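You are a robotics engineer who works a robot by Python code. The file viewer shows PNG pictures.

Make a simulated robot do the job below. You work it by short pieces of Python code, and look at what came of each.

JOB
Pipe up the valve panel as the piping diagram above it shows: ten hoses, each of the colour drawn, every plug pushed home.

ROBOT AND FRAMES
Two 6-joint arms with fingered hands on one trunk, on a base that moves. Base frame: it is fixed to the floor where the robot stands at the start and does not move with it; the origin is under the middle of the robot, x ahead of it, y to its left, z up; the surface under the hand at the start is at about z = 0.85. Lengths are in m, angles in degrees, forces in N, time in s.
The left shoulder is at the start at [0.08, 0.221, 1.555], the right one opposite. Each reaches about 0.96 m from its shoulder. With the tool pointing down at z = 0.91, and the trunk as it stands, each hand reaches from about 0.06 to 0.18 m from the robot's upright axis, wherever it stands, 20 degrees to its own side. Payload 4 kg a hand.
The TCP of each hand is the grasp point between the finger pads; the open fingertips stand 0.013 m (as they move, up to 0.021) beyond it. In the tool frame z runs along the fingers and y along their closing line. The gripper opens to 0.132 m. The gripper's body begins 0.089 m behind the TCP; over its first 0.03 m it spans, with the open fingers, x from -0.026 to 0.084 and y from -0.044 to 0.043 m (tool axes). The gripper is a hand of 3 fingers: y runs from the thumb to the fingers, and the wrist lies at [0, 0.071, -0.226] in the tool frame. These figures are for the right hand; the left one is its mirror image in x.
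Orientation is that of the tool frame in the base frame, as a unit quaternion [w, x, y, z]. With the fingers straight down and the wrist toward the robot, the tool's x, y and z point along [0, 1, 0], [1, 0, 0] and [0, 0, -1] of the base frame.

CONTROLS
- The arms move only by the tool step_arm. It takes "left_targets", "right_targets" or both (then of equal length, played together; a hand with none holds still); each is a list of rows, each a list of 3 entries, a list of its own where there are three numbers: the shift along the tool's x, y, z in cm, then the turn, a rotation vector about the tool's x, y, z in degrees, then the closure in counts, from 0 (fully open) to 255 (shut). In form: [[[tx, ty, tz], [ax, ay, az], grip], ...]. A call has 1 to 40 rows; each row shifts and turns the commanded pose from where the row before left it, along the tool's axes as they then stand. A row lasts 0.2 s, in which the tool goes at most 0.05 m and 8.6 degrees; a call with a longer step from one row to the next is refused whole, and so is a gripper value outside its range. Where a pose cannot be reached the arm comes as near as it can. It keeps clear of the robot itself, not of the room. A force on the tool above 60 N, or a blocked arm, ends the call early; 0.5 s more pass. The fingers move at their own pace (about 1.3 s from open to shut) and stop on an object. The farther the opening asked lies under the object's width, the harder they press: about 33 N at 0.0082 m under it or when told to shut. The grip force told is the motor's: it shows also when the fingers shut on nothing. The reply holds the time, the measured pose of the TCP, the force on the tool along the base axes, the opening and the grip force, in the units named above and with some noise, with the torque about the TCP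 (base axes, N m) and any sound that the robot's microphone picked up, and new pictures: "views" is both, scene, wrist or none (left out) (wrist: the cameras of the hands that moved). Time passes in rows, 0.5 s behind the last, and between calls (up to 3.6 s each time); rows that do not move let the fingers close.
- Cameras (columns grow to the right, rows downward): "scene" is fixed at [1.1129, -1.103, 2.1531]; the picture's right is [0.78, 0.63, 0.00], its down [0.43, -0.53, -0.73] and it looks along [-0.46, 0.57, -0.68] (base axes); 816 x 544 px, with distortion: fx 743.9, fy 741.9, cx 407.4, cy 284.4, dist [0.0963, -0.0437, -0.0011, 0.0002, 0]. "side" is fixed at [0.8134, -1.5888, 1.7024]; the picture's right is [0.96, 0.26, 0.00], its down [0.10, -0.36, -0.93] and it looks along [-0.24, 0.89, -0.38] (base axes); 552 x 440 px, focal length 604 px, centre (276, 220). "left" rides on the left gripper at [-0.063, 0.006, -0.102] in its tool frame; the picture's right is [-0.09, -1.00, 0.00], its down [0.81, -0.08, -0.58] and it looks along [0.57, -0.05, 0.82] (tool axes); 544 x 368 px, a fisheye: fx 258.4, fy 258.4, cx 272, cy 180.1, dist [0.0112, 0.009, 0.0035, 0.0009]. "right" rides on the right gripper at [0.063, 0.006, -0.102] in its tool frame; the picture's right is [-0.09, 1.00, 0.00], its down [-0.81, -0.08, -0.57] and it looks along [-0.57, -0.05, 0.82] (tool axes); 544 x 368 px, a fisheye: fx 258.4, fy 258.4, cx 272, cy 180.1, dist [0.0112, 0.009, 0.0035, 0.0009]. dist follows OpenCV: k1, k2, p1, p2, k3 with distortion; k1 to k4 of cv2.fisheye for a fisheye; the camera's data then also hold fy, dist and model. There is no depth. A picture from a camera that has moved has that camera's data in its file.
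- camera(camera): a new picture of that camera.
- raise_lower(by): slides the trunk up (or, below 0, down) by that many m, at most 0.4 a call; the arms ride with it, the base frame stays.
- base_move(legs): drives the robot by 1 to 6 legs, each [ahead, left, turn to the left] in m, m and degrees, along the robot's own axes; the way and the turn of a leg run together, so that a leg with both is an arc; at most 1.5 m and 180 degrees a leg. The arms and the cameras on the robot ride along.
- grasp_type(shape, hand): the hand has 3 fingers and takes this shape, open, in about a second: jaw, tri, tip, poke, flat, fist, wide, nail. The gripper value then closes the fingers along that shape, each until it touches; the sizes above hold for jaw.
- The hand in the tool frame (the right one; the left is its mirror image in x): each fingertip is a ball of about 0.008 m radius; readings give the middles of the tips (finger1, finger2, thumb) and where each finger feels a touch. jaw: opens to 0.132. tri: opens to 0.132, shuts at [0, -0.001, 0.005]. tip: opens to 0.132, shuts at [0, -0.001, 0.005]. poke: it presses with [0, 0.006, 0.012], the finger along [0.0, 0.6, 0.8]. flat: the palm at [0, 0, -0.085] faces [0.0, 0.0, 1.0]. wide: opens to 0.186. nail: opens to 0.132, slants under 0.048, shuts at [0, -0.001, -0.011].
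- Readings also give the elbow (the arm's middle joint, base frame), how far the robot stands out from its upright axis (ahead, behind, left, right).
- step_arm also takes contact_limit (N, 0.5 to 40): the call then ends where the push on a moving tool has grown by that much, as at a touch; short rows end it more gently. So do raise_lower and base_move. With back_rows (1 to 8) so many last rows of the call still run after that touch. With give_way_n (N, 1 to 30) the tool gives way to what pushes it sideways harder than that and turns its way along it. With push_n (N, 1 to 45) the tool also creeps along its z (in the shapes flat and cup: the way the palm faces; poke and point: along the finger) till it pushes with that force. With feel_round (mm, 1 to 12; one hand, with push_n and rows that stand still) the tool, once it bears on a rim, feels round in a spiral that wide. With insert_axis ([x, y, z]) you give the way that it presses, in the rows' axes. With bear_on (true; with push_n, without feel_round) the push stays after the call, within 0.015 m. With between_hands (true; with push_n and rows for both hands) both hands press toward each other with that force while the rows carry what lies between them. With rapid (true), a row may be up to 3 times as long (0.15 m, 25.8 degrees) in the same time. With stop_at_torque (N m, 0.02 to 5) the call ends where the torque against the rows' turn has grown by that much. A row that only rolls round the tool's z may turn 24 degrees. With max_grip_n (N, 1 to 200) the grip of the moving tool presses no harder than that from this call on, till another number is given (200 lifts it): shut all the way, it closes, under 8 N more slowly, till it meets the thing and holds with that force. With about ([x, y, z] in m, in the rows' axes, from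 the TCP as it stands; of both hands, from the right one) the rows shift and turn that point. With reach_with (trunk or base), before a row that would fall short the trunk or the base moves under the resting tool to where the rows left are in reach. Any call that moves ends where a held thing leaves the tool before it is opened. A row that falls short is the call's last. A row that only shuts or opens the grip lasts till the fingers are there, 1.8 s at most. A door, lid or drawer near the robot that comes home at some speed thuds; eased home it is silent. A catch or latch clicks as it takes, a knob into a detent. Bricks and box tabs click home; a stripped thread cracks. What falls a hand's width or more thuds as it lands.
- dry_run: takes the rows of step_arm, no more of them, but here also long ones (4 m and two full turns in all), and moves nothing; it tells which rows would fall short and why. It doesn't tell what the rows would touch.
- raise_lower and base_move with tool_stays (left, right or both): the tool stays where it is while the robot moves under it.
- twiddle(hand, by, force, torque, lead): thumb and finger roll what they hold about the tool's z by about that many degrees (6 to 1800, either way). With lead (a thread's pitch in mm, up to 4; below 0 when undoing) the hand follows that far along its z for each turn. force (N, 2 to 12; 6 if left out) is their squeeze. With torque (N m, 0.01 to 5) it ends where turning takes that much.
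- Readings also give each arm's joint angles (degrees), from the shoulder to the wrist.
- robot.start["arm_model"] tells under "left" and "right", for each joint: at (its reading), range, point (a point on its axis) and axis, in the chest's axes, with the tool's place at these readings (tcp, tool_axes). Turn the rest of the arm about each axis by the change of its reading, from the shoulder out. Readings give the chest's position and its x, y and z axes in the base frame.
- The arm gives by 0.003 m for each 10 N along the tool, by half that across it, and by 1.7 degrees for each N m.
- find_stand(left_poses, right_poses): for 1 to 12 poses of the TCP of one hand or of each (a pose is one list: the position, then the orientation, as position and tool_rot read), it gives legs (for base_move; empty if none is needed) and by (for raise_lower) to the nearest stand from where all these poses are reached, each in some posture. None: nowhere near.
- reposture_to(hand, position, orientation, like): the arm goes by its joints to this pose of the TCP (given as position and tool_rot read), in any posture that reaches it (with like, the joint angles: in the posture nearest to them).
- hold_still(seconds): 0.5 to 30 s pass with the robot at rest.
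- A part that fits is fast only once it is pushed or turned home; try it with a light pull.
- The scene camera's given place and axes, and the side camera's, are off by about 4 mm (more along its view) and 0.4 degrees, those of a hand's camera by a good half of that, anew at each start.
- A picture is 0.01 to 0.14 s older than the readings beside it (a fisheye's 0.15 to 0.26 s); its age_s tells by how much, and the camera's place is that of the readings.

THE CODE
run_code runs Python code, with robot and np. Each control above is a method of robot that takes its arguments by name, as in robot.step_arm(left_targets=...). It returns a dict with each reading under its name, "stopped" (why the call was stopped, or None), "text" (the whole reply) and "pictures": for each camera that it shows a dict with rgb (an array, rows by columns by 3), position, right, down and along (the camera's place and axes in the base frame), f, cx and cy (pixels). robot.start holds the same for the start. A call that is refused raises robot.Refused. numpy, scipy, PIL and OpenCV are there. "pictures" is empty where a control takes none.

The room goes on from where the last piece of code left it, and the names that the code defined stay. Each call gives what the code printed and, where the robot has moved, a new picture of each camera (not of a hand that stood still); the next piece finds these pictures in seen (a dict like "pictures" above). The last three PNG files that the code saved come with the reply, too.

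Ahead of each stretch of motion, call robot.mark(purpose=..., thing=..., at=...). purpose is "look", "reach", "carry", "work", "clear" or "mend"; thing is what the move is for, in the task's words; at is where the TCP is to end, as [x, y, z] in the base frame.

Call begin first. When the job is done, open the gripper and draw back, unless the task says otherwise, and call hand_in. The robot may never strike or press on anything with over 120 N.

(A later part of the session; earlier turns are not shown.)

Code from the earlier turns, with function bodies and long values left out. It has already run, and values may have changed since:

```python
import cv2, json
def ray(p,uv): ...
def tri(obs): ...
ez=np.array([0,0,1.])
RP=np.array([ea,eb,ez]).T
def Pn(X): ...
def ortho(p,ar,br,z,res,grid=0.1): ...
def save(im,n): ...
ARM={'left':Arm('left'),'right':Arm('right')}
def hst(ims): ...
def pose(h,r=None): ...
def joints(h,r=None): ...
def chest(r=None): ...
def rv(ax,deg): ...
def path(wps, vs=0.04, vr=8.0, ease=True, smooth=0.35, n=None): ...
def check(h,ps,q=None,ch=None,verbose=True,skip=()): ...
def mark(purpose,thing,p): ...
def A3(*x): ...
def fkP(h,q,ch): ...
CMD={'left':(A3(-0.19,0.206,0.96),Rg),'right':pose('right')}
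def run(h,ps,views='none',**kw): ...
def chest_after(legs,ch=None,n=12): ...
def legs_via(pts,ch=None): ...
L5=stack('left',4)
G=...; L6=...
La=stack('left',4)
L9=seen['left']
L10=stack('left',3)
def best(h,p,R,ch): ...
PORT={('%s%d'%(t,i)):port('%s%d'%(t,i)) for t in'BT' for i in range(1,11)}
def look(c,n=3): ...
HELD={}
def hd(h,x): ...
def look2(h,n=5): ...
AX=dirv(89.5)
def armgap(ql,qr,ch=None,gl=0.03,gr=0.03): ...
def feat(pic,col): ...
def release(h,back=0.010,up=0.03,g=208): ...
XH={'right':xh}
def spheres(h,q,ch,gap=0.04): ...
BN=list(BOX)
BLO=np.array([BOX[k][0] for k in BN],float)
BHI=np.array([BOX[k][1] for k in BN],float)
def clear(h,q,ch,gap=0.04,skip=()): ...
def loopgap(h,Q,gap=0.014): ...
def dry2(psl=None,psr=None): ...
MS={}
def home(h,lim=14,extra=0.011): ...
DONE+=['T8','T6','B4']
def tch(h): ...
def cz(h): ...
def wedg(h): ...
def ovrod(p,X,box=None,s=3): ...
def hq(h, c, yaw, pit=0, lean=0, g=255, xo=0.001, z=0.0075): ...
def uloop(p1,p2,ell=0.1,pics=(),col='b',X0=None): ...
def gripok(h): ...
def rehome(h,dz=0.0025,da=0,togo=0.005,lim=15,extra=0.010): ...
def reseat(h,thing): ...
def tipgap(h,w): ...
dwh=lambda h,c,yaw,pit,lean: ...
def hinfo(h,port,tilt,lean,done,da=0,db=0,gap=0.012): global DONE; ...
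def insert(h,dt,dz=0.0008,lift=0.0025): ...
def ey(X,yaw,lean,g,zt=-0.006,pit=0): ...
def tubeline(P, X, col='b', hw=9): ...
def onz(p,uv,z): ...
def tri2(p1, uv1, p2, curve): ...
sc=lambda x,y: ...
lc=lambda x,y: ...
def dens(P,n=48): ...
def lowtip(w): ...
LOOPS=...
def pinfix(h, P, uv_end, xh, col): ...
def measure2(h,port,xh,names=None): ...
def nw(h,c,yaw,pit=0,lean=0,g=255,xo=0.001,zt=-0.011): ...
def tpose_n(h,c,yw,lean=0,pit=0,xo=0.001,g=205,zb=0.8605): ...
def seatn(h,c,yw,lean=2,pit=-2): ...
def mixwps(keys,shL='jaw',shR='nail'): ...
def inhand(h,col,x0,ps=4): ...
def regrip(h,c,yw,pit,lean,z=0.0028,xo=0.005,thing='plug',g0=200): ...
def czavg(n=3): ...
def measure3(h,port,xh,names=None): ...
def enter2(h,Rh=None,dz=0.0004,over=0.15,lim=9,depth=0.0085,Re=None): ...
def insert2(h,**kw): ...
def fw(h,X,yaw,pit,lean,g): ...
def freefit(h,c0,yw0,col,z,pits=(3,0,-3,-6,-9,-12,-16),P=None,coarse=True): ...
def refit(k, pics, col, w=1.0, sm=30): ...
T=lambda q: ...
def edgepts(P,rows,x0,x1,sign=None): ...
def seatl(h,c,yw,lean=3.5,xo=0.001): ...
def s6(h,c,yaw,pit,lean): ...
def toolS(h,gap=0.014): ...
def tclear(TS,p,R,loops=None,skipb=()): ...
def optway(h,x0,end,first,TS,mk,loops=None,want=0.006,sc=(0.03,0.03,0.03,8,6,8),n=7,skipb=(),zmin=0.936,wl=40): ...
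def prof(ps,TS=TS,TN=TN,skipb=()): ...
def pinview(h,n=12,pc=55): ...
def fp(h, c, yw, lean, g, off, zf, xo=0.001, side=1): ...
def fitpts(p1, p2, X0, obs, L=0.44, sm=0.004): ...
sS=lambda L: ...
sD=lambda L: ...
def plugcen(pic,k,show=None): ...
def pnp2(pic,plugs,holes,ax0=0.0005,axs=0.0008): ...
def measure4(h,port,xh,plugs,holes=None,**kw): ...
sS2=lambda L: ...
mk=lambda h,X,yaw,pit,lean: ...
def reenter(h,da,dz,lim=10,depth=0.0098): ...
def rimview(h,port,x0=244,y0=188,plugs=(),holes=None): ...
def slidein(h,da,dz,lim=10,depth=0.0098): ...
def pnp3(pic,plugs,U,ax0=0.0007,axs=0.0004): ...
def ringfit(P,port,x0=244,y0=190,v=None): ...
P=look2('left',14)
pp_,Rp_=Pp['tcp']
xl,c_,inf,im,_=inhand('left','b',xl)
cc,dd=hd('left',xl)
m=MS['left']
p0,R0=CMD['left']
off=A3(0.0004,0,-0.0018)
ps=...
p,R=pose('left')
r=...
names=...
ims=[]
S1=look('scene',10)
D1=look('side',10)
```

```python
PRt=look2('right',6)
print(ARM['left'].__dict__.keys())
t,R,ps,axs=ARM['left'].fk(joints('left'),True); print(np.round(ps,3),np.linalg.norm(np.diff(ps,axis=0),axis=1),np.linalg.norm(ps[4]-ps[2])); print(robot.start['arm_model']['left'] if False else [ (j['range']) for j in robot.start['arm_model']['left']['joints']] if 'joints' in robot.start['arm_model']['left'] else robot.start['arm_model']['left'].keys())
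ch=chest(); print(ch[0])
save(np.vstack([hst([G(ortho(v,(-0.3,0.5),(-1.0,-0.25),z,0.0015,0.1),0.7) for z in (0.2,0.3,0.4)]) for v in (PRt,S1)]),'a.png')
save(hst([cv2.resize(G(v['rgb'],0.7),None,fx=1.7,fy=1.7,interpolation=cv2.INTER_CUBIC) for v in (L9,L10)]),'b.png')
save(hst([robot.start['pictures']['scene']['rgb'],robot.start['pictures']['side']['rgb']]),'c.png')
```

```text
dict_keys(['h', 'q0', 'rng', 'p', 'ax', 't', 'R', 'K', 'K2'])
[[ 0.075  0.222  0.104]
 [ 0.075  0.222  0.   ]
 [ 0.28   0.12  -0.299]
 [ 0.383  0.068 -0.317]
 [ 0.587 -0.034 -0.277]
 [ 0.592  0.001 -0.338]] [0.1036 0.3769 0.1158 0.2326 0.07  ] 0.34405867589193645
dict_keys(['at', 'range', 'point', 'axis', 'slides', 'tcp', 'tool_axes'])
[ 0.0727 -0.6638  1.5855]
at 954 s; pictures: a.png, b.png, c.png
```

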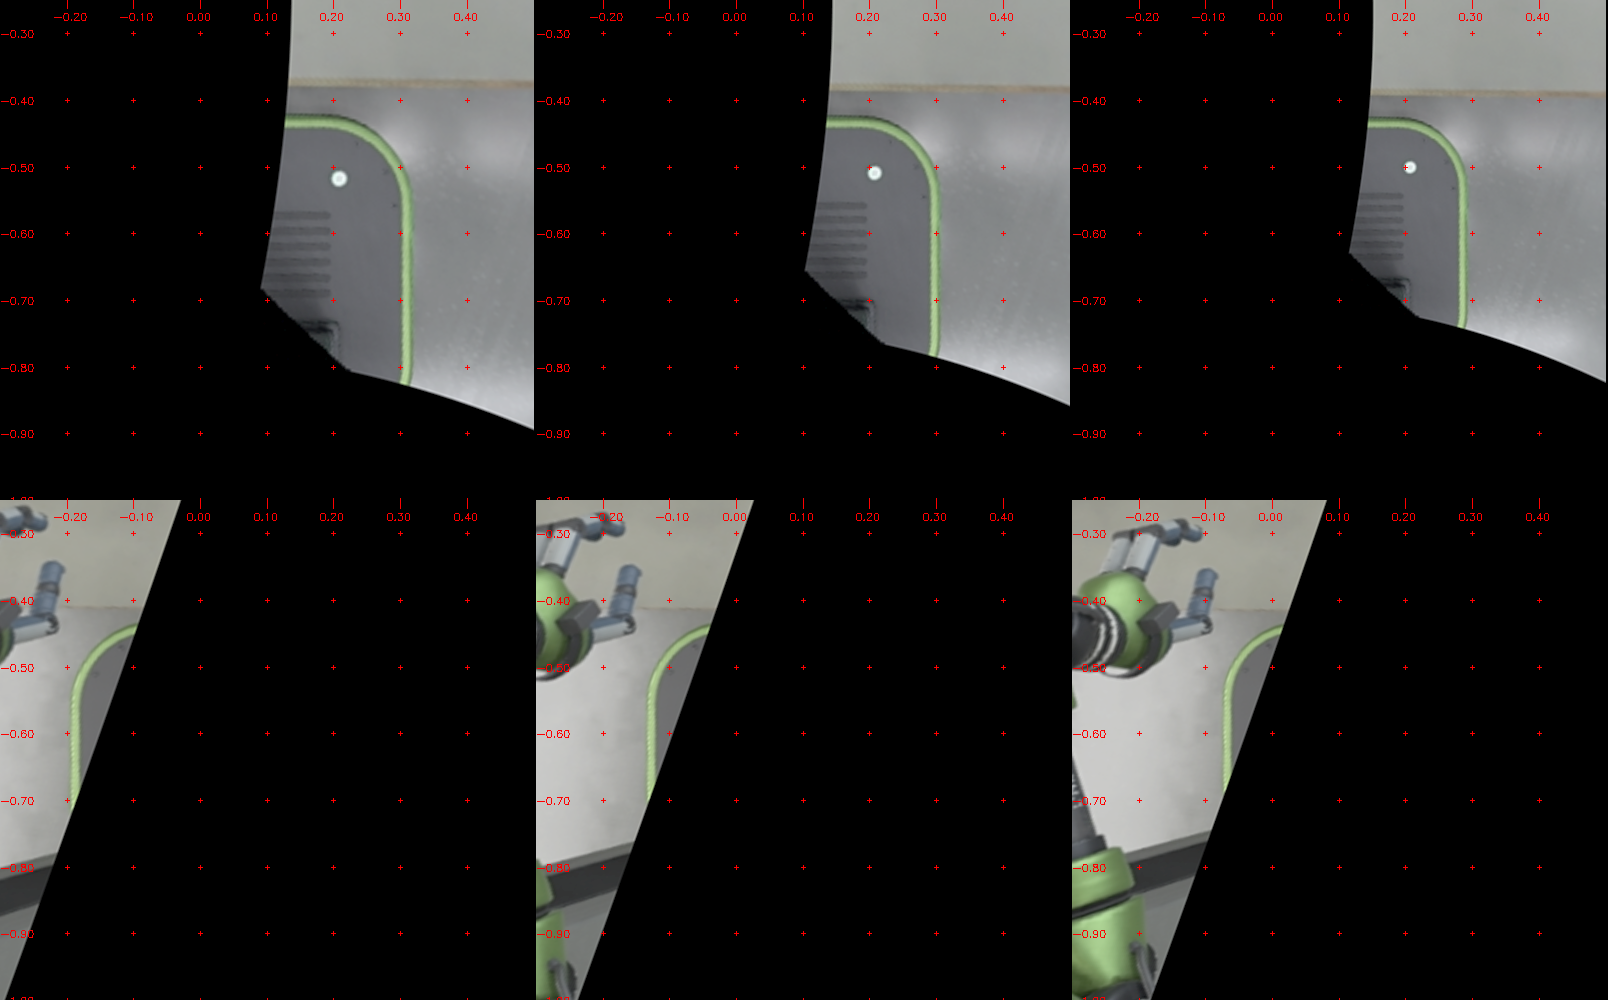

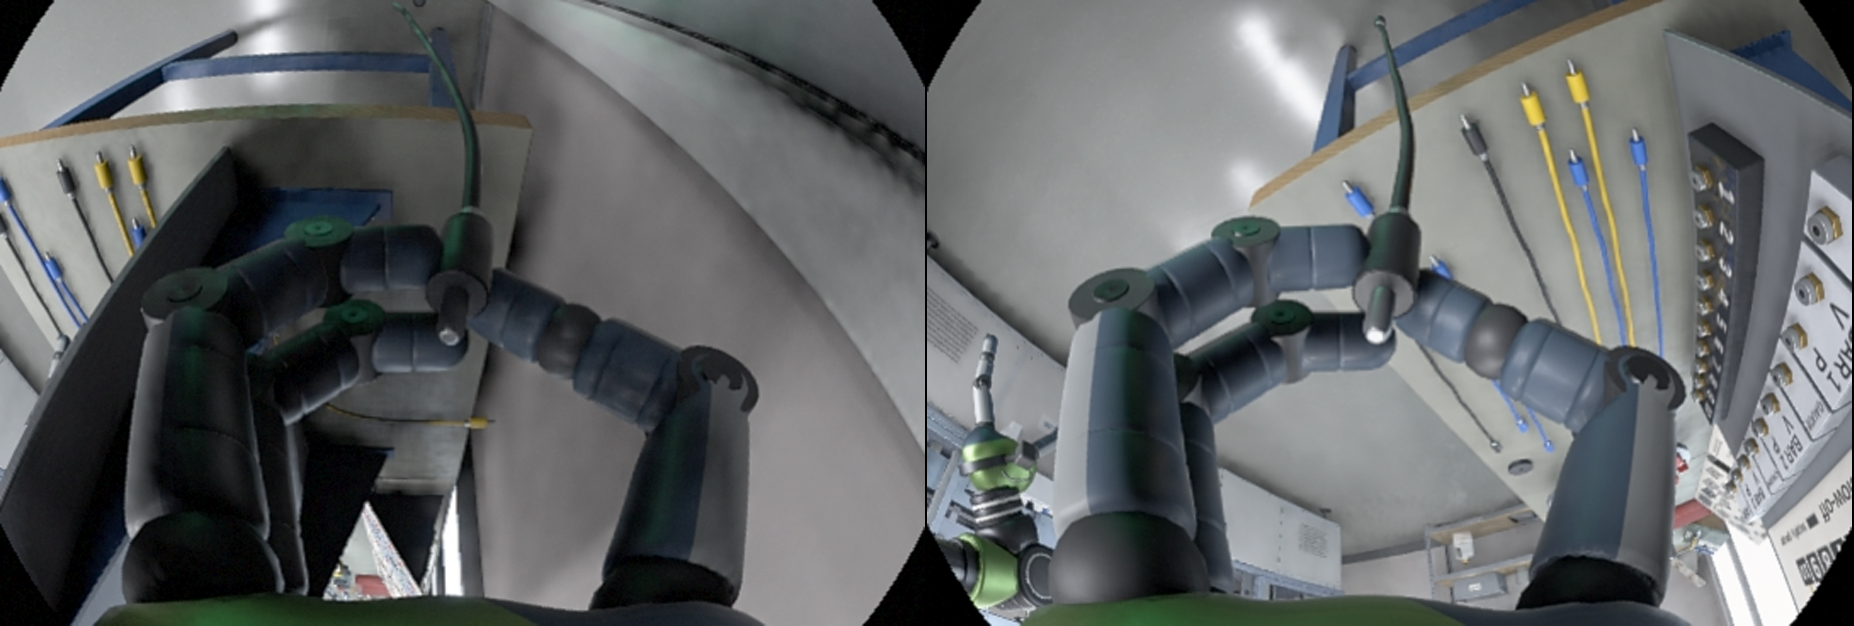

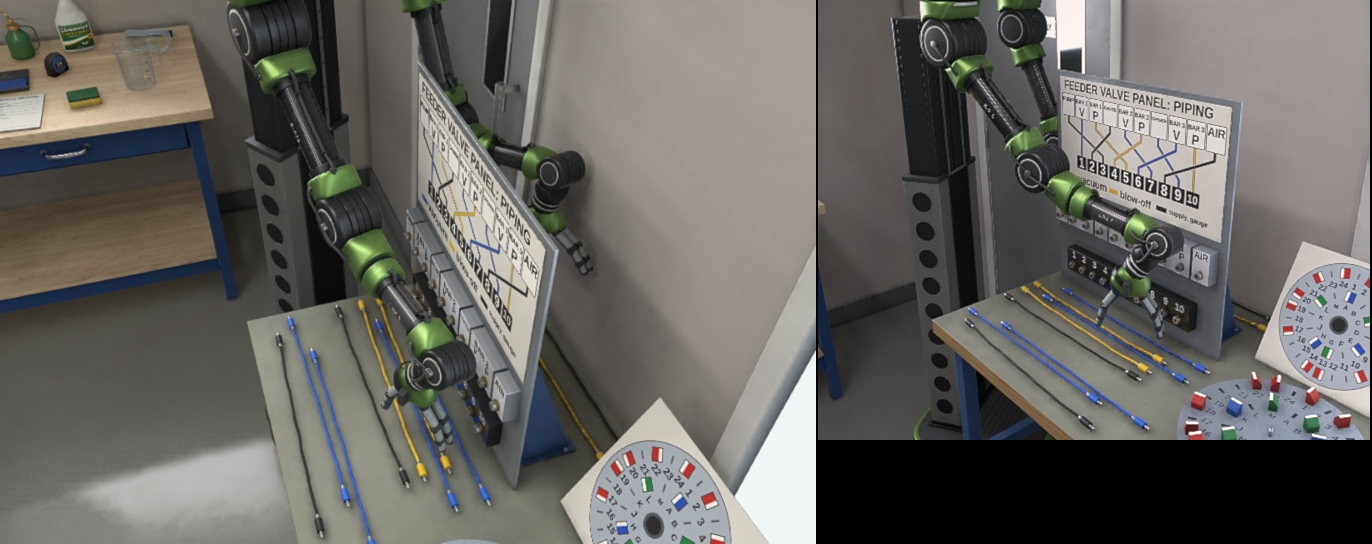

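```python
f1=lambda x,y:np.array([(x+.5)/1.7-.5,(y+.5)/1.7-.5]); f2=lambda x,y:np.array([(x-927+.5)/1.7-.5,(y+.5)/1.7-.5])
for nm,u1,u2 in (('foot',f1(236,34),f2(1348,47)),('bar-leg',f1(165,72),f2(1352,82))):
    X,e=tri([(L9,u1),(L10,u2)]); print(nm,Pn(X),e)
for nm,p,u in (('footF',L9,f1(236,34)),('footF',L10,f2(1348,47)),('footB',L9,f1(440,30))): print(nm,Pn(p['position']),onz(p,u,0.0))
def ona(p,uv,a):
    o=Pn(p['position']); d=ray(p,uv)@RP; return o+d*(a-o[0])/d[0]
for a in (-0.30,-0.28,-0.26):
    print(a,[np.round(ona(L9,u,a),3).tolist() for u in (f1(300,54),f1(300,72),f1(165,65),f1(165,80))],[np.round(ona(L10,u,a),3).tolist() for u in (f2(1420,28),f2(1430,45))])
sd0=robot.start['pictures']['side']; save(cv2.resize(G(sd0['rgb'],0.55)[340:440,60:260],None,fx=7,fy=7,interpolation=cv2.INTER_CUBIC),'a.png')
save(cv2.resize(G(D1['rgb'],0.55)[320:440,100:300],None,fx=7,fy=7,interpolation=cv2.INTER_CUBIC),'b.png')
```

```text
foot [-0.2971 -0.3523 -0.019 ] [array([-0. , -0.7]), array([0.4, 0.5])]
bar-leg [-0.2922 -0.3338  0.3992] [array([-0. , -0.4]), array([0.2, 0.3])]
footF [-0.455   0.1854  1.2121] [-0.2964 -0.3442  0.    ]
footF [-0.4568 -0.2101  1.2124] [-0.3028 -0.3501  0.    ]
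footB [-0.455   0.1854  1.2121] [-0.298   0.2102  0.    ]
-0.3 [[-0.3, -0.051, 0.389], [-0.3, -0.008, 0.541], [-0.3, -0.349, 0.371], [-0.3, -0.263, 0.514]] [[-0.3, -0.174, 0.291], [-0.3, -0.181, 0.483]]
-0.28 [[-0.28, -0.081, 0.282], [-0.28, -0.033, 0.454], [-0.28, -0.418, 0.263], [-0.28, -0.321, 0.424]] [[-0.28, -0.169, 0.174], [-0.28, -0.177, 0.39]]
-0.26 [[-0.26, -0.112, 0.176], [-0.26, -0.058, 0.367], [-0.26, -0.487, 0.154], [-0.26, -0.379, 0.334]] [[-0.26, -0.164, 0.056], [-0.26, -0.174, 0.297]]
at 954 s; pictures: a.png, b.png
```

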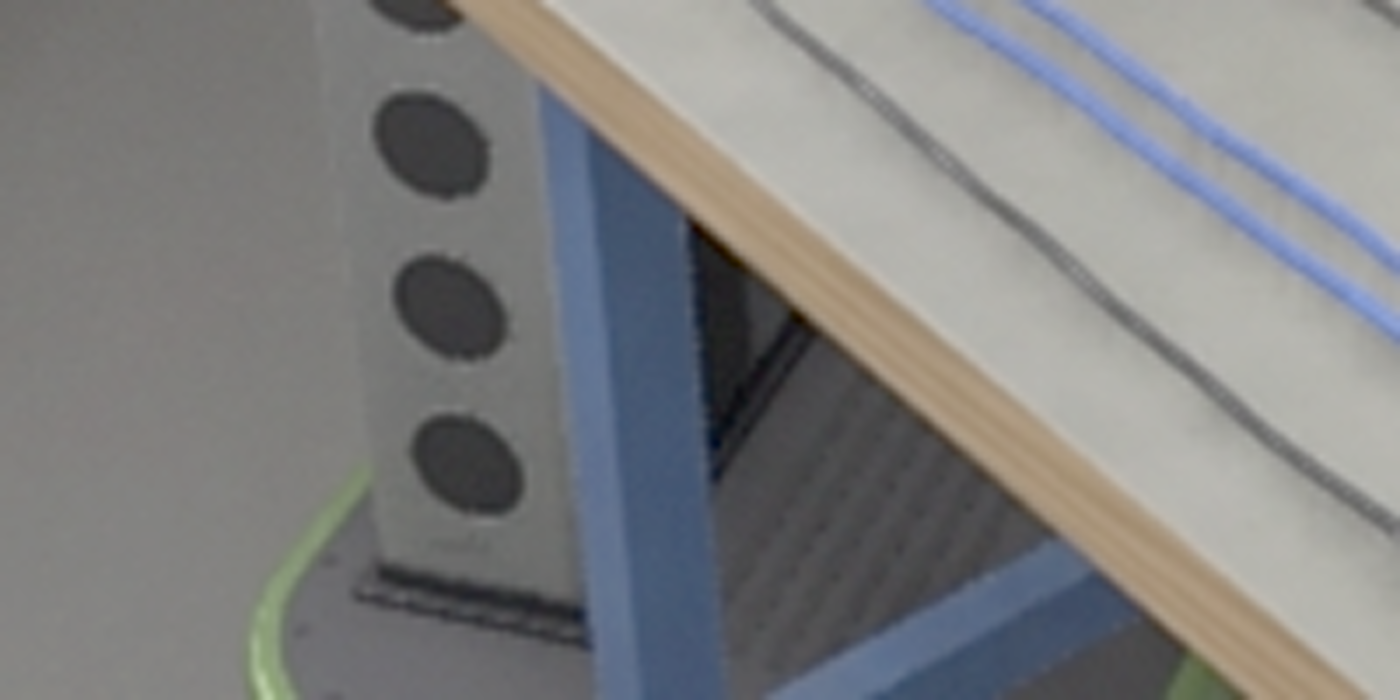

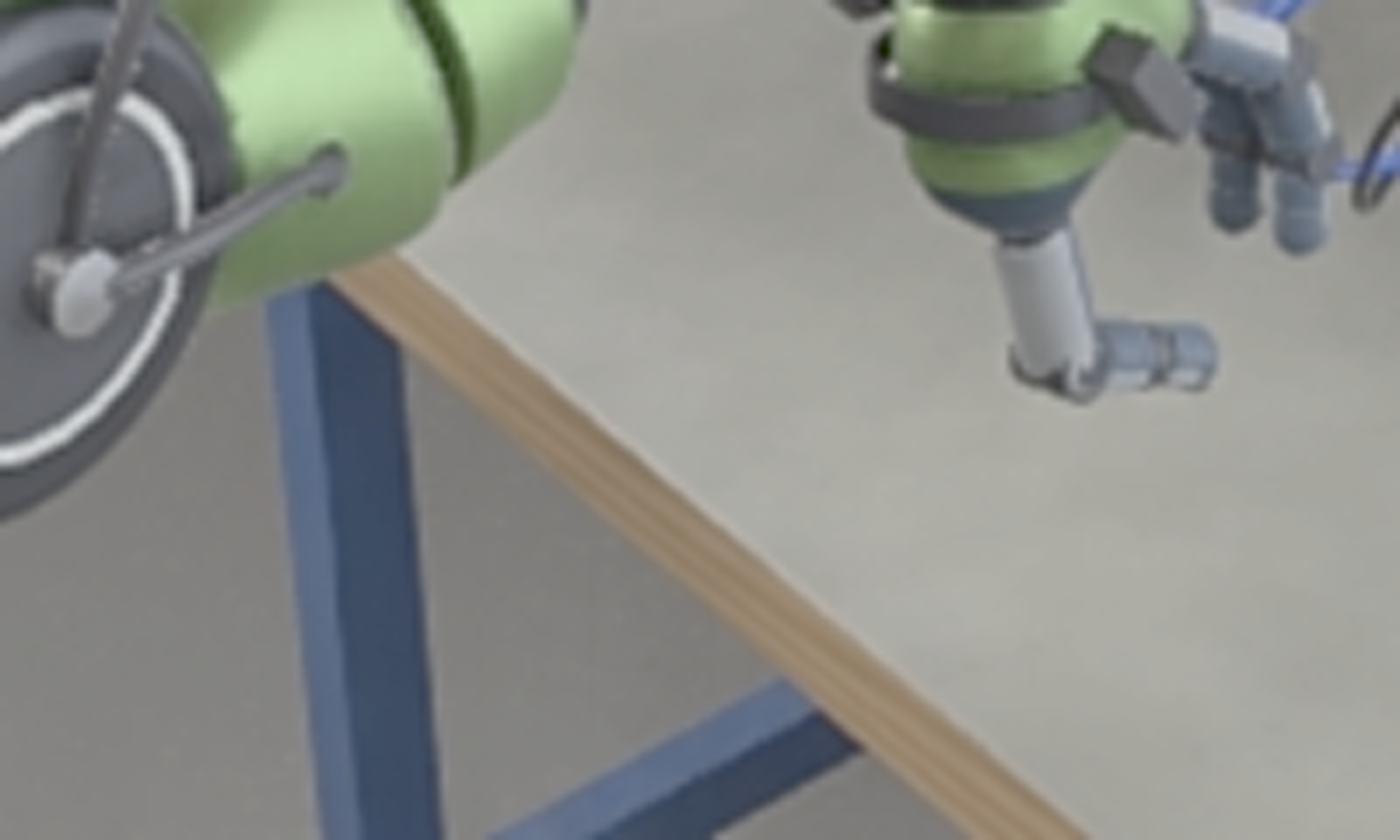

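```python
def mkch(a,b,hd_,dz=0): return (A3(a,b,1.585+dz),rv(ez,hd_))
LEGS=[(-0.28,-0.35),(-0.28,0.21)]
def basegap(ch):
    o=[]
    for L_ in LEGS:
        v=ch[1].T@(A3(*L_,0)-A3(ch[0][0],ch[0][1],0)); dx=max(0,v[0]-0.13,-0.18-v[0]); dy=max(0,abs(v[1])-0.128); o.append(np.hypot(dx,dy)-0.11-0.028)
    cs=[ch[0]+ch[1]@A3(x,y,0) for x in(0.13,-0.18) for y in(0.128,-0.128)]
    o.append(0.295-max(c[1] for c in cs)-0.11); return round(min(o),3)
print(basegap(mkch(-0.549,-0.125,32.8)))
i=BN.index('table'); BLO[i][0]=-0.3305; BHI[i][1]=0.277
cY=A3(0.119,0.289,0.857); res=[]
for a in(-0.58,-0.54,-0.50):
  for b in(-0.12,-0.07):
    for hd_ in(5,18,32):
      for dz in(0,-0.1,-0.2,-0.3):
        ch=mkch(a,b,hd_,dz); bg=basegap(ch)
        if bg<0.02: continue
        for yaw,pit,lean in((90,8,28),(100,8,28),(100,8,40),(90,15,28),(90,15,40)):
            w=hq('left',cY,yaw,pit,lean,206,0.004,0.003); q=best('left',w[0],w[1],ch)
            if q is None: continue
            c=clear('left',q,ch,0.026); res.append((c[0],a,b,hd_,dz,yaw,pit,lean,bg,int(ARM['left'].margin(q)),c[1:],np.round(q).tolist()))
res.sort(key=lambda x:-x[0])
for x in res[:12]: print(x)
print(len(res))
for x in [x for x in res if x[6]==8][:12]: print(x)
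```

```text
0.069
(-0.0432, -0.54, -0.12, 5, -0.3, 100, 8, 28, np.float64(0.027), -7, ('wrist', 'T7'), [9.0, 36.0, 75.0, -10.0, -122.0, -7.0])
(-0.0434, -0.5, -0.12, 18, -0.3, 100, 8, 28, np.float64(0.021), -5, ('wrist', 'T7'), [-5.0, 37.0, 72.0, -10.0, -121.0, -6.0])
(-0.0435, -0.58, -0.12, 5, -0.3, 100, 8, 28, np.float64(0.058), -1, ('wrist', 'T7'), [8.0, 42.0, 63.0, -9.0, -117.0, -5.0])
(-0.0436, -0.5, -0.07, 5, -0.3, 100, 8, 28, np.float64(0.036), -13, ('wrist', 'T7'), [4.0, 28.0, 88.0, -10.0, -128.0, -4.0])
(-0.0438, -0.54, -0.07, 5, -0.3, 100, 8, 28, np.float64(0.062), -9, ('wrist', 'T7'), [4.0, 34.0, 78.0, -9.0, -124.0, -2.0])
(-0.0439, -0.54, -0.12, 5, -0.1, 100, 8, 28, np.float64(0.027), 28, ('wrist', 'T7'), [9.0, 38.0, 37.0, -9.0, -87.0, -1.0])
(-0.0439, -0.54, -0.12, 18, -0.2, 100, 8, 28, np.float64(0.039), 16, ('wrist', 'T7'), [-6.0, 45.0, 41.0, -8.0, -98.0, -1.0])
(-0.0439, -0.5, -0.07, 18, -0.3, 100, 8, 28, np.float64(0.042), -7, ('wrist', 'T7'), [-10.0, 36.0, 75.0, -9.0, -123.0, -1.0])
(-0.044, -0.58, -0.07, 5, -0.3, 100, 8, 28, np.float64(0.091), -3, ('wrist', 'T7'), [3.0, 41.0, 66.0, -9.0, -119.0, -1.0])
(-0.044, -0.54, -0.12, 32, -0.3, 100, 8, 28, np.float64(0.067), 16, ('wrist', 'T7'), [-21.0, 62.0, 25.0, -8.0, -99.0, -1.0])
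(-0.044, -0.5, -0.12, 18, -0.1, 100, 8, 28, np.float64(0.021), 26, ('wrist', 'T7'), [-5.0, 42.0, 29.0, -8.0, -83.0, -0.0])
(-0.044, -0.5, -0.12, 32, -0.2, 100, 8, 28, np.float64(0.046), 23, ('wrist', 'T7'), [-20.0, 52.0, 28.0, -8.0, -92.0, -1.0])
181
(-0.0432, -0.54, -0.12, 5, -0.3, 100, 8, 28, np.float64(0.027), -7, ('wrist', 'T7'), [9.0, 36.0, 75.0, -10.0, -122.0, -7.0])
(-0.0434, -0.5, -0.12, 18, -0.3, 100, 8, 28, np.float64(0.021), -5, ('wrist', 'T7'), [-5.0, 37.0, 72.0, -10.0, -121.0, -6.0])
(-0.0435, -0.58, -0.12, 5, -0.3, 100, 8, 28, np.float64(0.058), -1, ('wrist', 'T7'), [8.0, 42.0, 63.0, -9.0, -117.0, -5.0])
(-0.0436, -0.5, -0.07, 5, -0.3, 100, 8, 28, np.float64(0.036), -13, ('wrist', 'T7'), [4.0, 28.0, 88.0, -10.0, -128.0, -4.0])
(-0.0438, -0.54, -0.07, 5, -0.3, 100, 8, 28, np.float64(0.062), -9, ('wrist', 'T7'), [4.0, 34.0, 78.0, -9.0, -124.0, -2.0])
(-0.0439, -0.54, -0.12, 5, -0.1, 100, 8, 28, np.float64(0.027), 28, ('wrist', 'T7'), [9.0, 38.0, 37.0, -9.0, -87.0, -1.0])
(-0.0439, -0.54, -0.12, 18, -0.2, 100, 8, 28, np.float64(0.039), 16, ('wrist', 'T7'), [-6.0, 45.0, 41.0, -8.0, -98.0, -1.0])
(-0.0439, -0.5, -0.07, 18, -0.3, 100, 8, 28, np.float64(0.042), -7, ('wrist', 'T7'), [-10.0, 36.0, 75.0, -9.0, -123.0, -1.0])
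(-0.044, -0.58, -0.07, 5, -0.3, 100, 8, 28, np.float64(0.091), -3, ('wrist', 'T7'), [3.0, 41.0, 66.0, -9.0, -119.0, -1.0])
(-0.044, -0.54, -0.12, 32, -0.3, 100, 8, 28, np.float64(0.067), 16, ('wrist', 'T7'), [-21.0, 62.0, 25.0, -8.0, -99.0, -1.0])
(-0.044, -0.5, -0.12, 18, -0.1, 100, 8, 28, np.float64(0.021), 26, ('wrist', 'T7'), [-5.0, 42.0, 29.0, -8.0, -83.0, -0.0])
(-0.044, -0.5, -0.12, 32, -0.2, 100, 8, 28, np.float64(0.046), 23, ('wrist', 'T7'), [-20.0, 52.0, 28.0, -8.0, -92.0, -1.0])
at 954 s; pictures: none, as the robot has not moved
```

```python
SKP=tuple(PORT); res=[]
for a in(-0.58,-0.54,-0.50):
  for b in(-0.12,-0.07):
    for hd_ in(5,18,32):
      for dz in(0,-0.1,-0.2,-0.3):
        ch=mkch(a,b,hd_,dz); bg=basegap(ch)
        if bg<0.02: continue
        for yaw,pit,lean in((90,8,28),(100,8,28),(100,8,40),(90,15,28),(90,15,40),(100,20,35)):
            w=hq('left',cY,yaw,pit,lean,206,0.004,0.003); q=best('left',w[0],w[1],ch)
            if q is None or ARM['left'].margin(q)<4: continue
            c=clear('left',q,ch,0.026,skip=SKP); res.append((c[0],a,b,hd_,dz,yaw,pit,lean,float(bg),int(ARM['left'].margin(q)),c[1:],np.round(q).tolist()))
res.sort(key=lambda x:-x[0])
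for x in res[:8]: print(x)
print(len(res))
for x in [x for x in res if x[6]==8][:10]: print(x)
```

```text
(0.0184, -0.58, -0.12, 5, -0.1, 90, 15, 40, 0.058, 37, ('tip', 'wall'), [7.0, 35.0, 39.0, -16.0, -72.0, -8.0])
(0.0184, -0.58, -0.12, 18, -0.2, 90, 15, 40, 0.064, 31, ('tip', 'wall'), [-7.0, 41.0, 45.0, -15.0, -84.0, -9.0])
(0.0184, -0.58, -0.12, 32, -0.3, 90, 15, 40, 0.088, 26, ('tip', 'wall'), [-22.0, 55.0, 36.0, -15.0, -88.0, -10.0])
(0.0184, -0.58, -0.07, 5, -0.1, 90, 15, 40, 0.091, 40, ('tip', 'wall'), [2.0, 32.0, 44.0, -15.0, -75.0, -3.0])
(0.0184, -0.54, -0.12, 18, -0.1, 90, 15, 40, 0.039, 30, ('tip', 'wall'), [-7.0, 38.0, 33.0, -16.0, -69.0, -6.0])
(0.0184, -0.54, -0.12, 18, -0.2, 90, 15, 40, 0.039, 24, ('tip', 'wall'), [-7.0, 32.0, 61.0, -15.0, -90.0, -12.0])
(0.0184, -0.54, -0.12, 32, -0.2, 90, 15, 40, 0.067, 33, ('tip', 'wall'), [-21.0, 47.0, 35.0, -15.0, -79.0, -8.0])
(0.0184, -0.54, -0.07, 5, -0.1, 90, 15, 40, 0.062, 34, ('tip', 'wall'), [3.0, 23.0, 59.0, -15.0, -80.0, -5.0])
164
(0.0119, -0.58, -0.12, 5, -0.2, 100, 8, 40, 0.058, 21, ('wrist', 'wall'), [8.0, 32.0, 63.0, -8.0, -94.0, -4.0])
(0.0119, -0.54, -0.12, 5, -0.1, 100, 8, 40, 0.027, 34, ('wrist', 'wall'), [9.0, 27.0, 54.0, -8.0, -80.0, -3.0])
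(0.0119, -0.54, -0.12, 18, -0.2, 100, 8, 40, 0.039, 22, ('wrist', 'wall'), [-6.0, 34.0, 59.0, -8.0, -93.0, -3.0])
(0.0118, -0.5, -0.12, 18, -0.1, 100, 8, 40, 0.021, 36, ('wrist', 'wall'), [-5.0, 29.0, 50.0, -8.0, -79.0, -2.0])
(0.0118, -0.5, -0.12, 32, -0.2, 100, 8, 40, 0.046, 25, ('wrist', 'wall'), [-19.0, 38.0, 52.0, -8.0, -90.0, -3.0])
(0.0117, -0.58, -0.12, 5, -0.1, 100, 8, 40, 0.058, 34, ('wrist', 'wall'), [8.0, 37.0, 36.0, -8.0, -73.0, -1.0])
(0.0117, -0.58, -0.12, 18, -0.2, 100, 8, 40, 0.064, 29, ('wrist', 'wall'), [-6.0, 43.0, 42.0, -8.0, -85.0, -1.0])
(0.0117, -0.58, -0.12, 32, -0.3, 100, 8, 40, 0.088, 26, ('wrist', 'wall'), [-21.0, 58.0, 30.0, -8.0, -88.0, -1.0])
(0.0117, -0.54, -0.12, 32, -0.2, 100, 8, 40, 0.067, 27, ('wrist', 'wall'), [-20.0, 50.0, 30.0, -8.0, -80.0, -0.0])
(0.0116, -0.54, -0.12, 18, -0.1, 100, 8, 40, 0.039, 26, ('wrist', 'wall'), [-6.0, 41.0, 28.0, -9.0, -70.0, 1.0])
at 954 s; pictures: none, as the robot has not moved
```

```python
def cen(p,box,col='y'):
    x0,y0,x1,y1=box; f=feat(p,col)[y0:y1,x0:x1]; f=cv2.resize(f.astype(np.float32),None,fx=8,fy=8,interpolation=cv2.INTER_CUBIC); m=(f>0.6*f.max()).astype(np.uint8)
    m=cv2.morphologyEx(m,cv2.MORPH_OPEN,cv2.getStructuringElement(cv2.MORPH_ELLIPSE,(33,33))); yy,xx=np.nonzero(m); return np.array([x0+(xx.mean()+.5)/8-.5,y0+(yy.mean()+.5)/8-.5])
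uS=cen(S1,(588,377,616,397)); uD=cen(D1,(408,284,424,302)); print(uS,uD)
X,e=tri([(S1,uS),(D1,uD)]); print(Pn(X),e); print([onz(S1,uS,z) for z in(0.851,0.854,0.857)])
print('edge',[onz(S1,np.array([510+x/6,330+y/6]),0.85) for x,y in((400,190),(480,315),(570,440),(680,605))])
save(hst([G(ortho(S1,(0.04,0.2),(0.18,0.34),0.855,0.00025,0.02),0.7),G(ortho(L9,(0.04,0.2),(0.18,0.34),0.855,0.00025,0.02),0.6)]),'a.png')
# wall: the floor line and the wall's foot in stored views
save(cv2.resize(G(S1['rgb'],0.6)[0:330,330:640],None,fx=3.5,fy=3.5,interpolation=cv2.INTER_CUBIC),'b.png')
```

```text
[602.0875 386.7736] [415.625 292.875]
[0.1301 0.2883 0.8606] [array([-0.2, -0.2]), array([0.2, 0.1])]
[array([0.1243, 0.2939, 0.851 ]), array([0.1263, 0.2922, 0.854 ]), array([0.1283, 0.2905, 0.857 ])]
edge [array([0.0407, 0.2765, 0.85  ]), array([0.1046, 0.2752, 0.85  ]), array([0.1662, 0.2774, 0.85  ]), array([0.2415, 0.2771, 0.85  ])]
at 954 s; pictures: a.png, b.png
```

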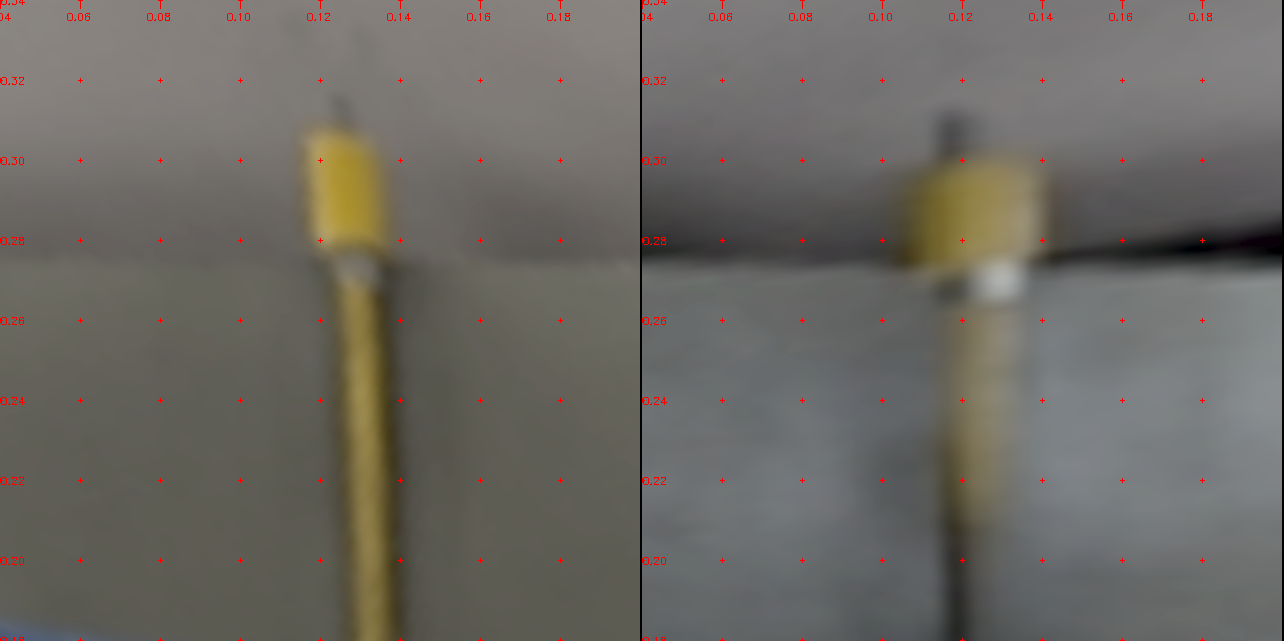

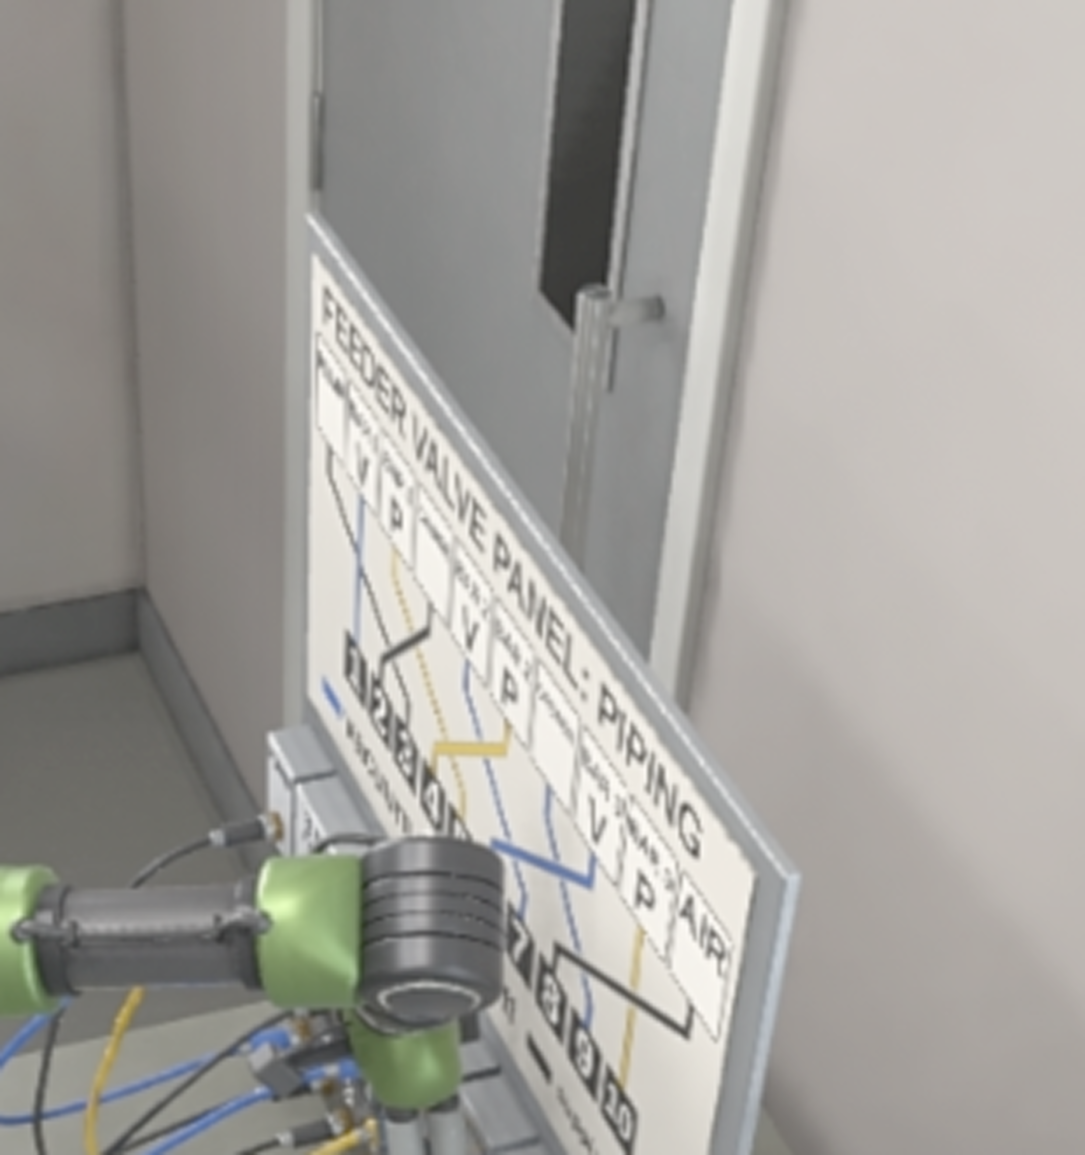

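```python
S1=look('scene',8); D1=look('side',8)
LOOPS['h7']=dens(uloop('B9','T7',pics=[S1,D1],col='b',X0=np.array([PORT['B9']-0.036*AX,A3(0.158,-0.17,0.92),A3(0.135,-0.25,0.95),A3(0.09,-0.2,1.03),PORT['T7']-0.036*AX]))); LOOPS['h7']=refit('h7',[S1,D1],'b'); LOOPS['h10']=refit('h10',[S1,D1],'k',sm=15)
print(np.round(LOOPS['h7'][::4],3).tolist()); print(np.round(LOOPS['h10'][::4],3).tolist())
XX=np.vstack([LOOPS[k] for k in('h7','h10')]); save(hst([ovrod(S1,XX,s=5),ovrod(D1,XX,s=6)]),'a.png')
def armclear(h,q,ch,gap=0.028):
    S,N=spheres(h,q,ch,gap); d=np.linalg.norm(np.maximum(0,np.maximum(BLO[None]-S[:,None,:3],S[:,None,:3]-BHI[None])),axis=2)-S[:,3:4]; d[np.isin(N,('tip','finger')),BN.index('table')]=9
    i,j=np.unravel_index(d.argmin(),d.shape); dl=np.linalg.norm(S[:,None,:3]-np.vstack(list(LOOPS.values()))[None],axis=2).min(1)-S[:,3]-0.005
    return (round(float(d[i,j]),3),N[i],BN[j]) if d[i,j]<dl.min() else (round(float(dl.min()),3),N[dl.argmin()],'loop')
def route(pts,qs,ch=None):
    ch=ch or chest(); legs=legs_via(pts,ch); C=chest_after(legs,ch)
    for k in range(len(legs)):
        cs=C[12*k:12*k+12]; rear=min(min(c[0][0]+(c[1]@A3(-0.18,y,0))[0]-0.11+1.19 for y in(-0.128,0.128)) for c in cs)
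        print(pts[k],'base %.3f bench %.2f'%(min(basegap(c) for c in cs),rear),[min(armclear(h,qs[h],c) for c in cs) for h in qs],np.round(fkP('left',qs['left'],cs[-1])[0],2))
    return legs,C[-1]
ch=chest()
wT=fw('left',(ch[0][0]-0.29,ch[0][1]+0.27,1.07),195,0,36,200); qT=best('left',wT[0],wT[1],ch); print(np.round(qT),ARM['left'].margin(qT))
qs={'left':qT,'right':joints('right')}
pts=[(-0.28,-0.73,82),(-0.58,-0.66,45),(-0.75,-0.42,10),(-0.76,-0.14,-6),(-0.58,-0.07,-16)]
legs,chE=route(pts,qs)
cY=A3(0.127,0.289,0.857)
for e_ in ((-0.58,-0.07,-16),(-0.56,-0.06,-18),(-0.55,-0.05,-20)):
    c_=mkch(*e_); print(e_,basegap(c_),armclear('right',qs['right'],c_))
    for yaw,pit,lean in((100,8,35),(100,8,42),(100,12,35),(105,10,40)):
        w=hq('left',cY,yaw,pit,lean,206,0.003,0.003); q=best('left',w[0],w[1],c_)
        print('   ',yaw,pit,lean,None if q is None else (np.round(q).tolist(),armclear('left',q,c_)))
```

```text
[[0.149, -0.079, 0.933], [0.148, -0.117, 0.92], [0.151, -0.152, 0.913], [0.154, -0.188, 0.917], [0.153, -0.221, 0.934], [0.144, -0.246, 0.964], [0.126, -0.253, 0.995], [0.099, -0.246, 1.018], [0.083, -0.219, 1.039], [0.08, -0.181, 1.055], [0.08, -0.141, 1.065], [0.08, -0.104, 1.07]]
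[[0.104, -0.079, 0.933], [0.11, -0.114, 0.92], [0.121, -0.149, 0.908], [0.139, -0.183, 0.904], [0.158, -0.215, 0.916], [0.178, -0.235, 0.94], [0.197, -0.24, 0.972], [0.212, -0.231, 1.006], [0.225, -0.211, 1.033], [0.235, -0.181, 1.052], [0.241, -0.147, 1.064], [0.246, -0.109, 1.071]]
[  22.  -40.  140.   -1. -104.   -7.] 7.292219725441441
(-0.28, -0.73, 82) base 0.083 bench 0.65 [(0.154, 'tip', 'loop'), (0.127, 'tip', 'loop')] [-0.53 -0.42  1.07]
(-0.58, -0.66, 45) base 0.112 bench 0.28 [(0.319, 'cam', 'table'), (0.218, 'tip', 'loop')] [-0.59 -0.26  1.07]
(-0.75, -0.42, 10) base 0.166 bench 0.13 [(0.228, 'finger', 'panel'), (0.285, 'cam', 'table')] [-0.53 -0.09  1.07]
(-0.76, -0.14, -6) base 0.179 bench 0.13 [(0.073, 'wrist', 'handle'), (0.26, 'elbow', 'bench')] [-0.46  0.12  1.07]
(-0.58, -0.07, -16) base 0.082 bench 0.14 [(0.032, 'cam', 'braceL3'), (0.164, 'tip', 'loop')] [-0.24  0.13  1.07]
(-0.58, -0.07, -16) 0.082 (0.163, 'tip', 'loop')
    100 8 35 None
    100 8 42 ([30.0, 30.0, 30.0, -9.0, -57.0, 1.0], (0.012, 'wrist', 'wall'))
    100 12 35 None
    105 10 40 ([28.0, 35.0, 21.0, -12.0, -57.0, 10.0], (0.012, 'tip', 'wall'))
(-0.56, -0.06, -18) 0.068 (0.153, 'tip', 'loop')
    100 8 35 ([31.0, 27.0, 36.0, -9.0, -68.0, 1.0], (0.008, 'wrist', 'wall'))
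    100 8 42 ([32.0, 21.0, 44.0, -9.0, -63.0, -0.0], (0.012, 'wrist', 'wall'))
    100 12 35 ([30.0, 28.0, 35.0, -13.0, -68.0, 4.0], (0.013, 'tip', 'wall'))
    105 10 40 ([30.0, 24.0, 40.0, -11.0, -65.0, 8.0], (0.012, 'tip', 'wall'))
(-0.55, -0.05, -20) 0.053 (0.152, 'tip', 'loop')
    100 8 35 ([33.0, 22.0, 44.0, -9.0, -71.0, 0.0], (0.008, 'wrist', 'wall'))
    100 8 42 ([34.0, 17.0, 50.0, -9.0, -65.0, -0.0], (0.012, 'wrist', 'wall'))
    100 12 35 ([31.0, 23.0, 43.0, -13.0, -71.0, 4.0], (0.013, 'tip', 'wall'))
    105 10 40 ([32.0, 20.0, 47.0, -11.0, -68.0, 8.0], (0.012, 'tip', 'wall'))
at 954 s; pictures: a.png
```

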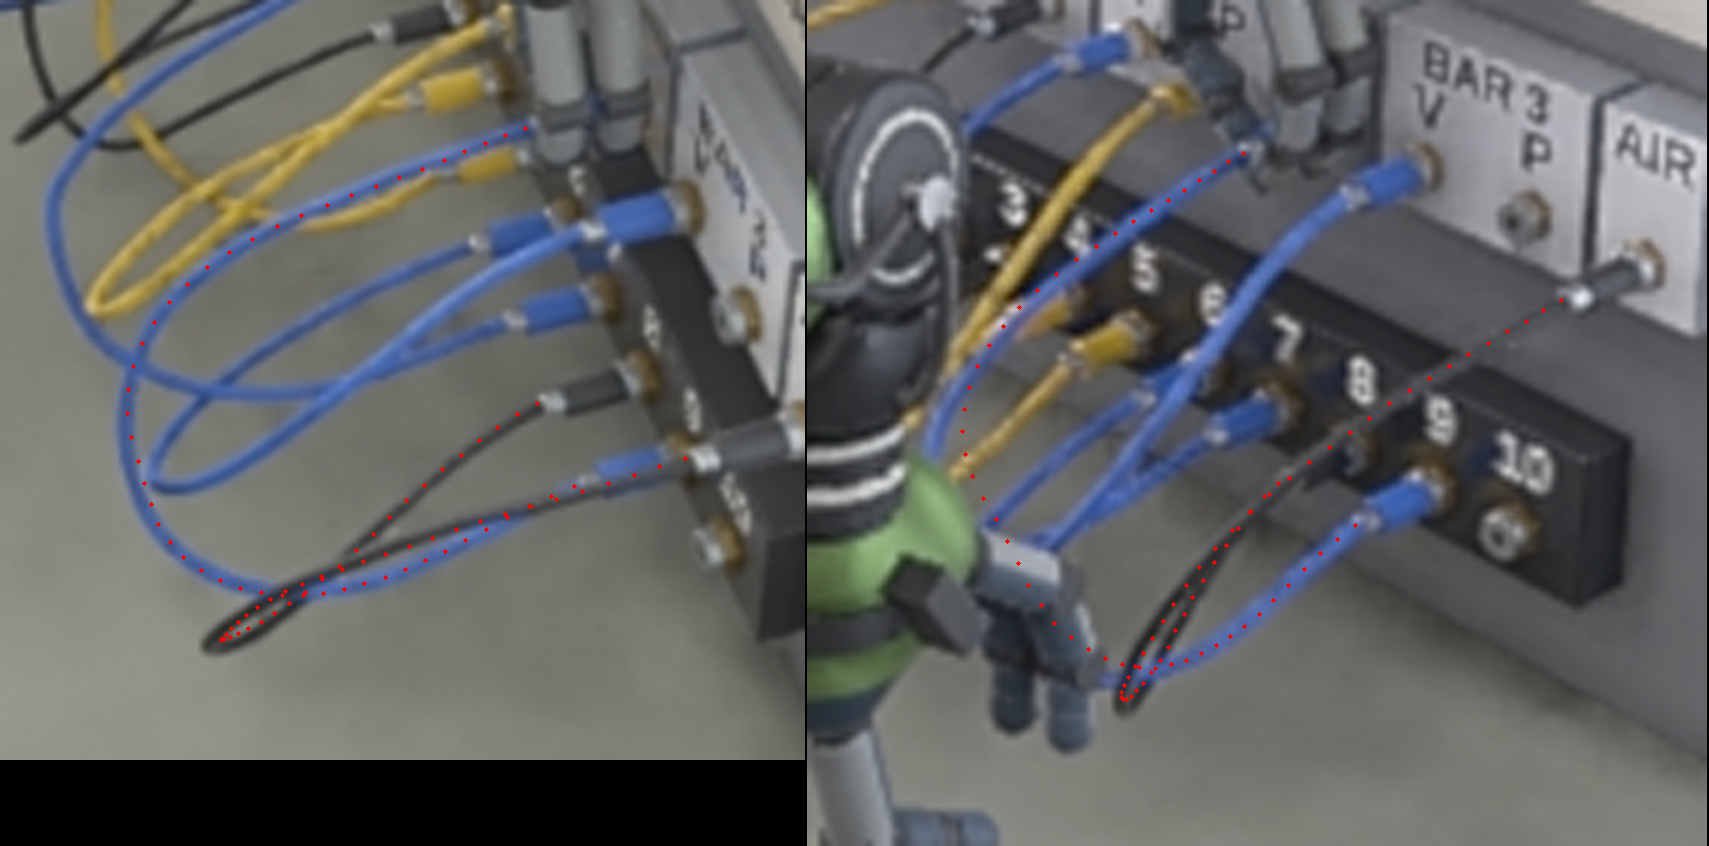

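```python
ch=chest(); wT=fw('left',(ch[0][0]-0.29,ch[0][1]+0.29,1.07),195,0,37,200); qT=best('left',wT[0],wT[1],ch); qs={'left':qT,'right':joints('right')}; print(np.round(qT))
pts=[(-0.28,-0.73,82),(-0.58,-0.66,45),(-0.745,-0.42,10),(-0.75,-0.125,-6),(-0.555,-0.05,-15)]
legs,chE=route(pts,qs); print(np.round(legs,3))
w=hq('left',cY,102,9,38,206,0.003,0.003); q=best('left',w[0],w[1],chE); print(np.round(q),armclear('left',q,chE))
op,out=release('left',back=0.012,up=0.025)
WLo=[out[0],out[1],fw('left',(0.068,-0.135,1.112),95,11,28,206),fw('left',(0.02,-0.24,1.11),122,15,40,204),fw('left',(-0.10,-0.335,1.085),165,8,39,202),wT]
psl=path(WLo,vs=0.03,vr=7.5); print(len(psl)); ol=check('left',psl,skip=('T7',)); print(loopgap('left',ol['Q'],0.026),min(armgap(q,joints('right')) for q in ol['Q'])); dry2(op+psl,None)
```

```text
[  19.  -37.  138.   -0. -104.   -4.]
(-0.28, -0.73, 82) base 0.083 bench 0.65 [(0.138, 'tip', 'loop'), (0.127, 'tip', 'loop')] [-0.53 -0.4   1.07]
(-0.58, -0.66, 45) base 0.112 bench 0.28 [(0.311, 'tip', 'loop'), (0.218, 'tip', 'loop')] [-0.58 -0.25  1.07]
(-0.745, -0.42, 10) base 0.166 bench 0.14 [(0.204, 'finger', 'topblk'), (0.285, 'cam', 'table')] [-0.51 -0.08  1.07]
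(-0.75, -0.125, -6) base 0.164 bench 0.13 [(0.06, 'wrist', 'handle'), (0.268, 'elbow', 'bench')] [-0.43  0.13  1.07]
(-0.555, -0.05, -15) base 0.065 bench 0.15 [(0.011, 'cam', 'braceL3'), (0.128, 'tip', 'loop')] [-0.2   0.15  1.07]
[[ -0.09    0.348  -8.097]
 [ -0.072   0.305 -37.   ]
 [ -0.036   0.294 -35.   ]
 [  0.005   0.296 -16.   ]
 [  0.178   0.109  -9.   ]]
[ 26.  26.  38. -10. -66.   6.] (0.012, 'tip', 'wall')
20
left n 20 ikerr 0.0000 margin 2.2@2 [ -26.   23.   87.  -26. -113.  -73.] maxstep 11 clear 0.005 finger-T6@0 end [  19.  -37.  138.   -0. -104.   -4.]
(0.006, 'tip', 'h7', 0, array([ 0.079, -0.079,  1.074])) (np.float64(0.148), 'elbow', 'wrist')
dry: left hand would fall short: row 22, 23 (row 22: the arm would meet the robot's body; short by 0.008 m and 2.0 degrees; no clear posture reaches the last pose from here; it does with the base 0.071 m ahead and 0.071 to the left; it does with the tool turned by [4.0, 11.0, 9.0] degrees about the base axes; with reach_with the robot looks for a place from which the rows are in reach)
left fingertips at the last pose, as now bent (base frame): [[0.158, -0.383, 1.072], [0.136, -0.373, 1.073], [0.142, -0.395, 1.062]]
at 954 s; pictures: scene, side
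```

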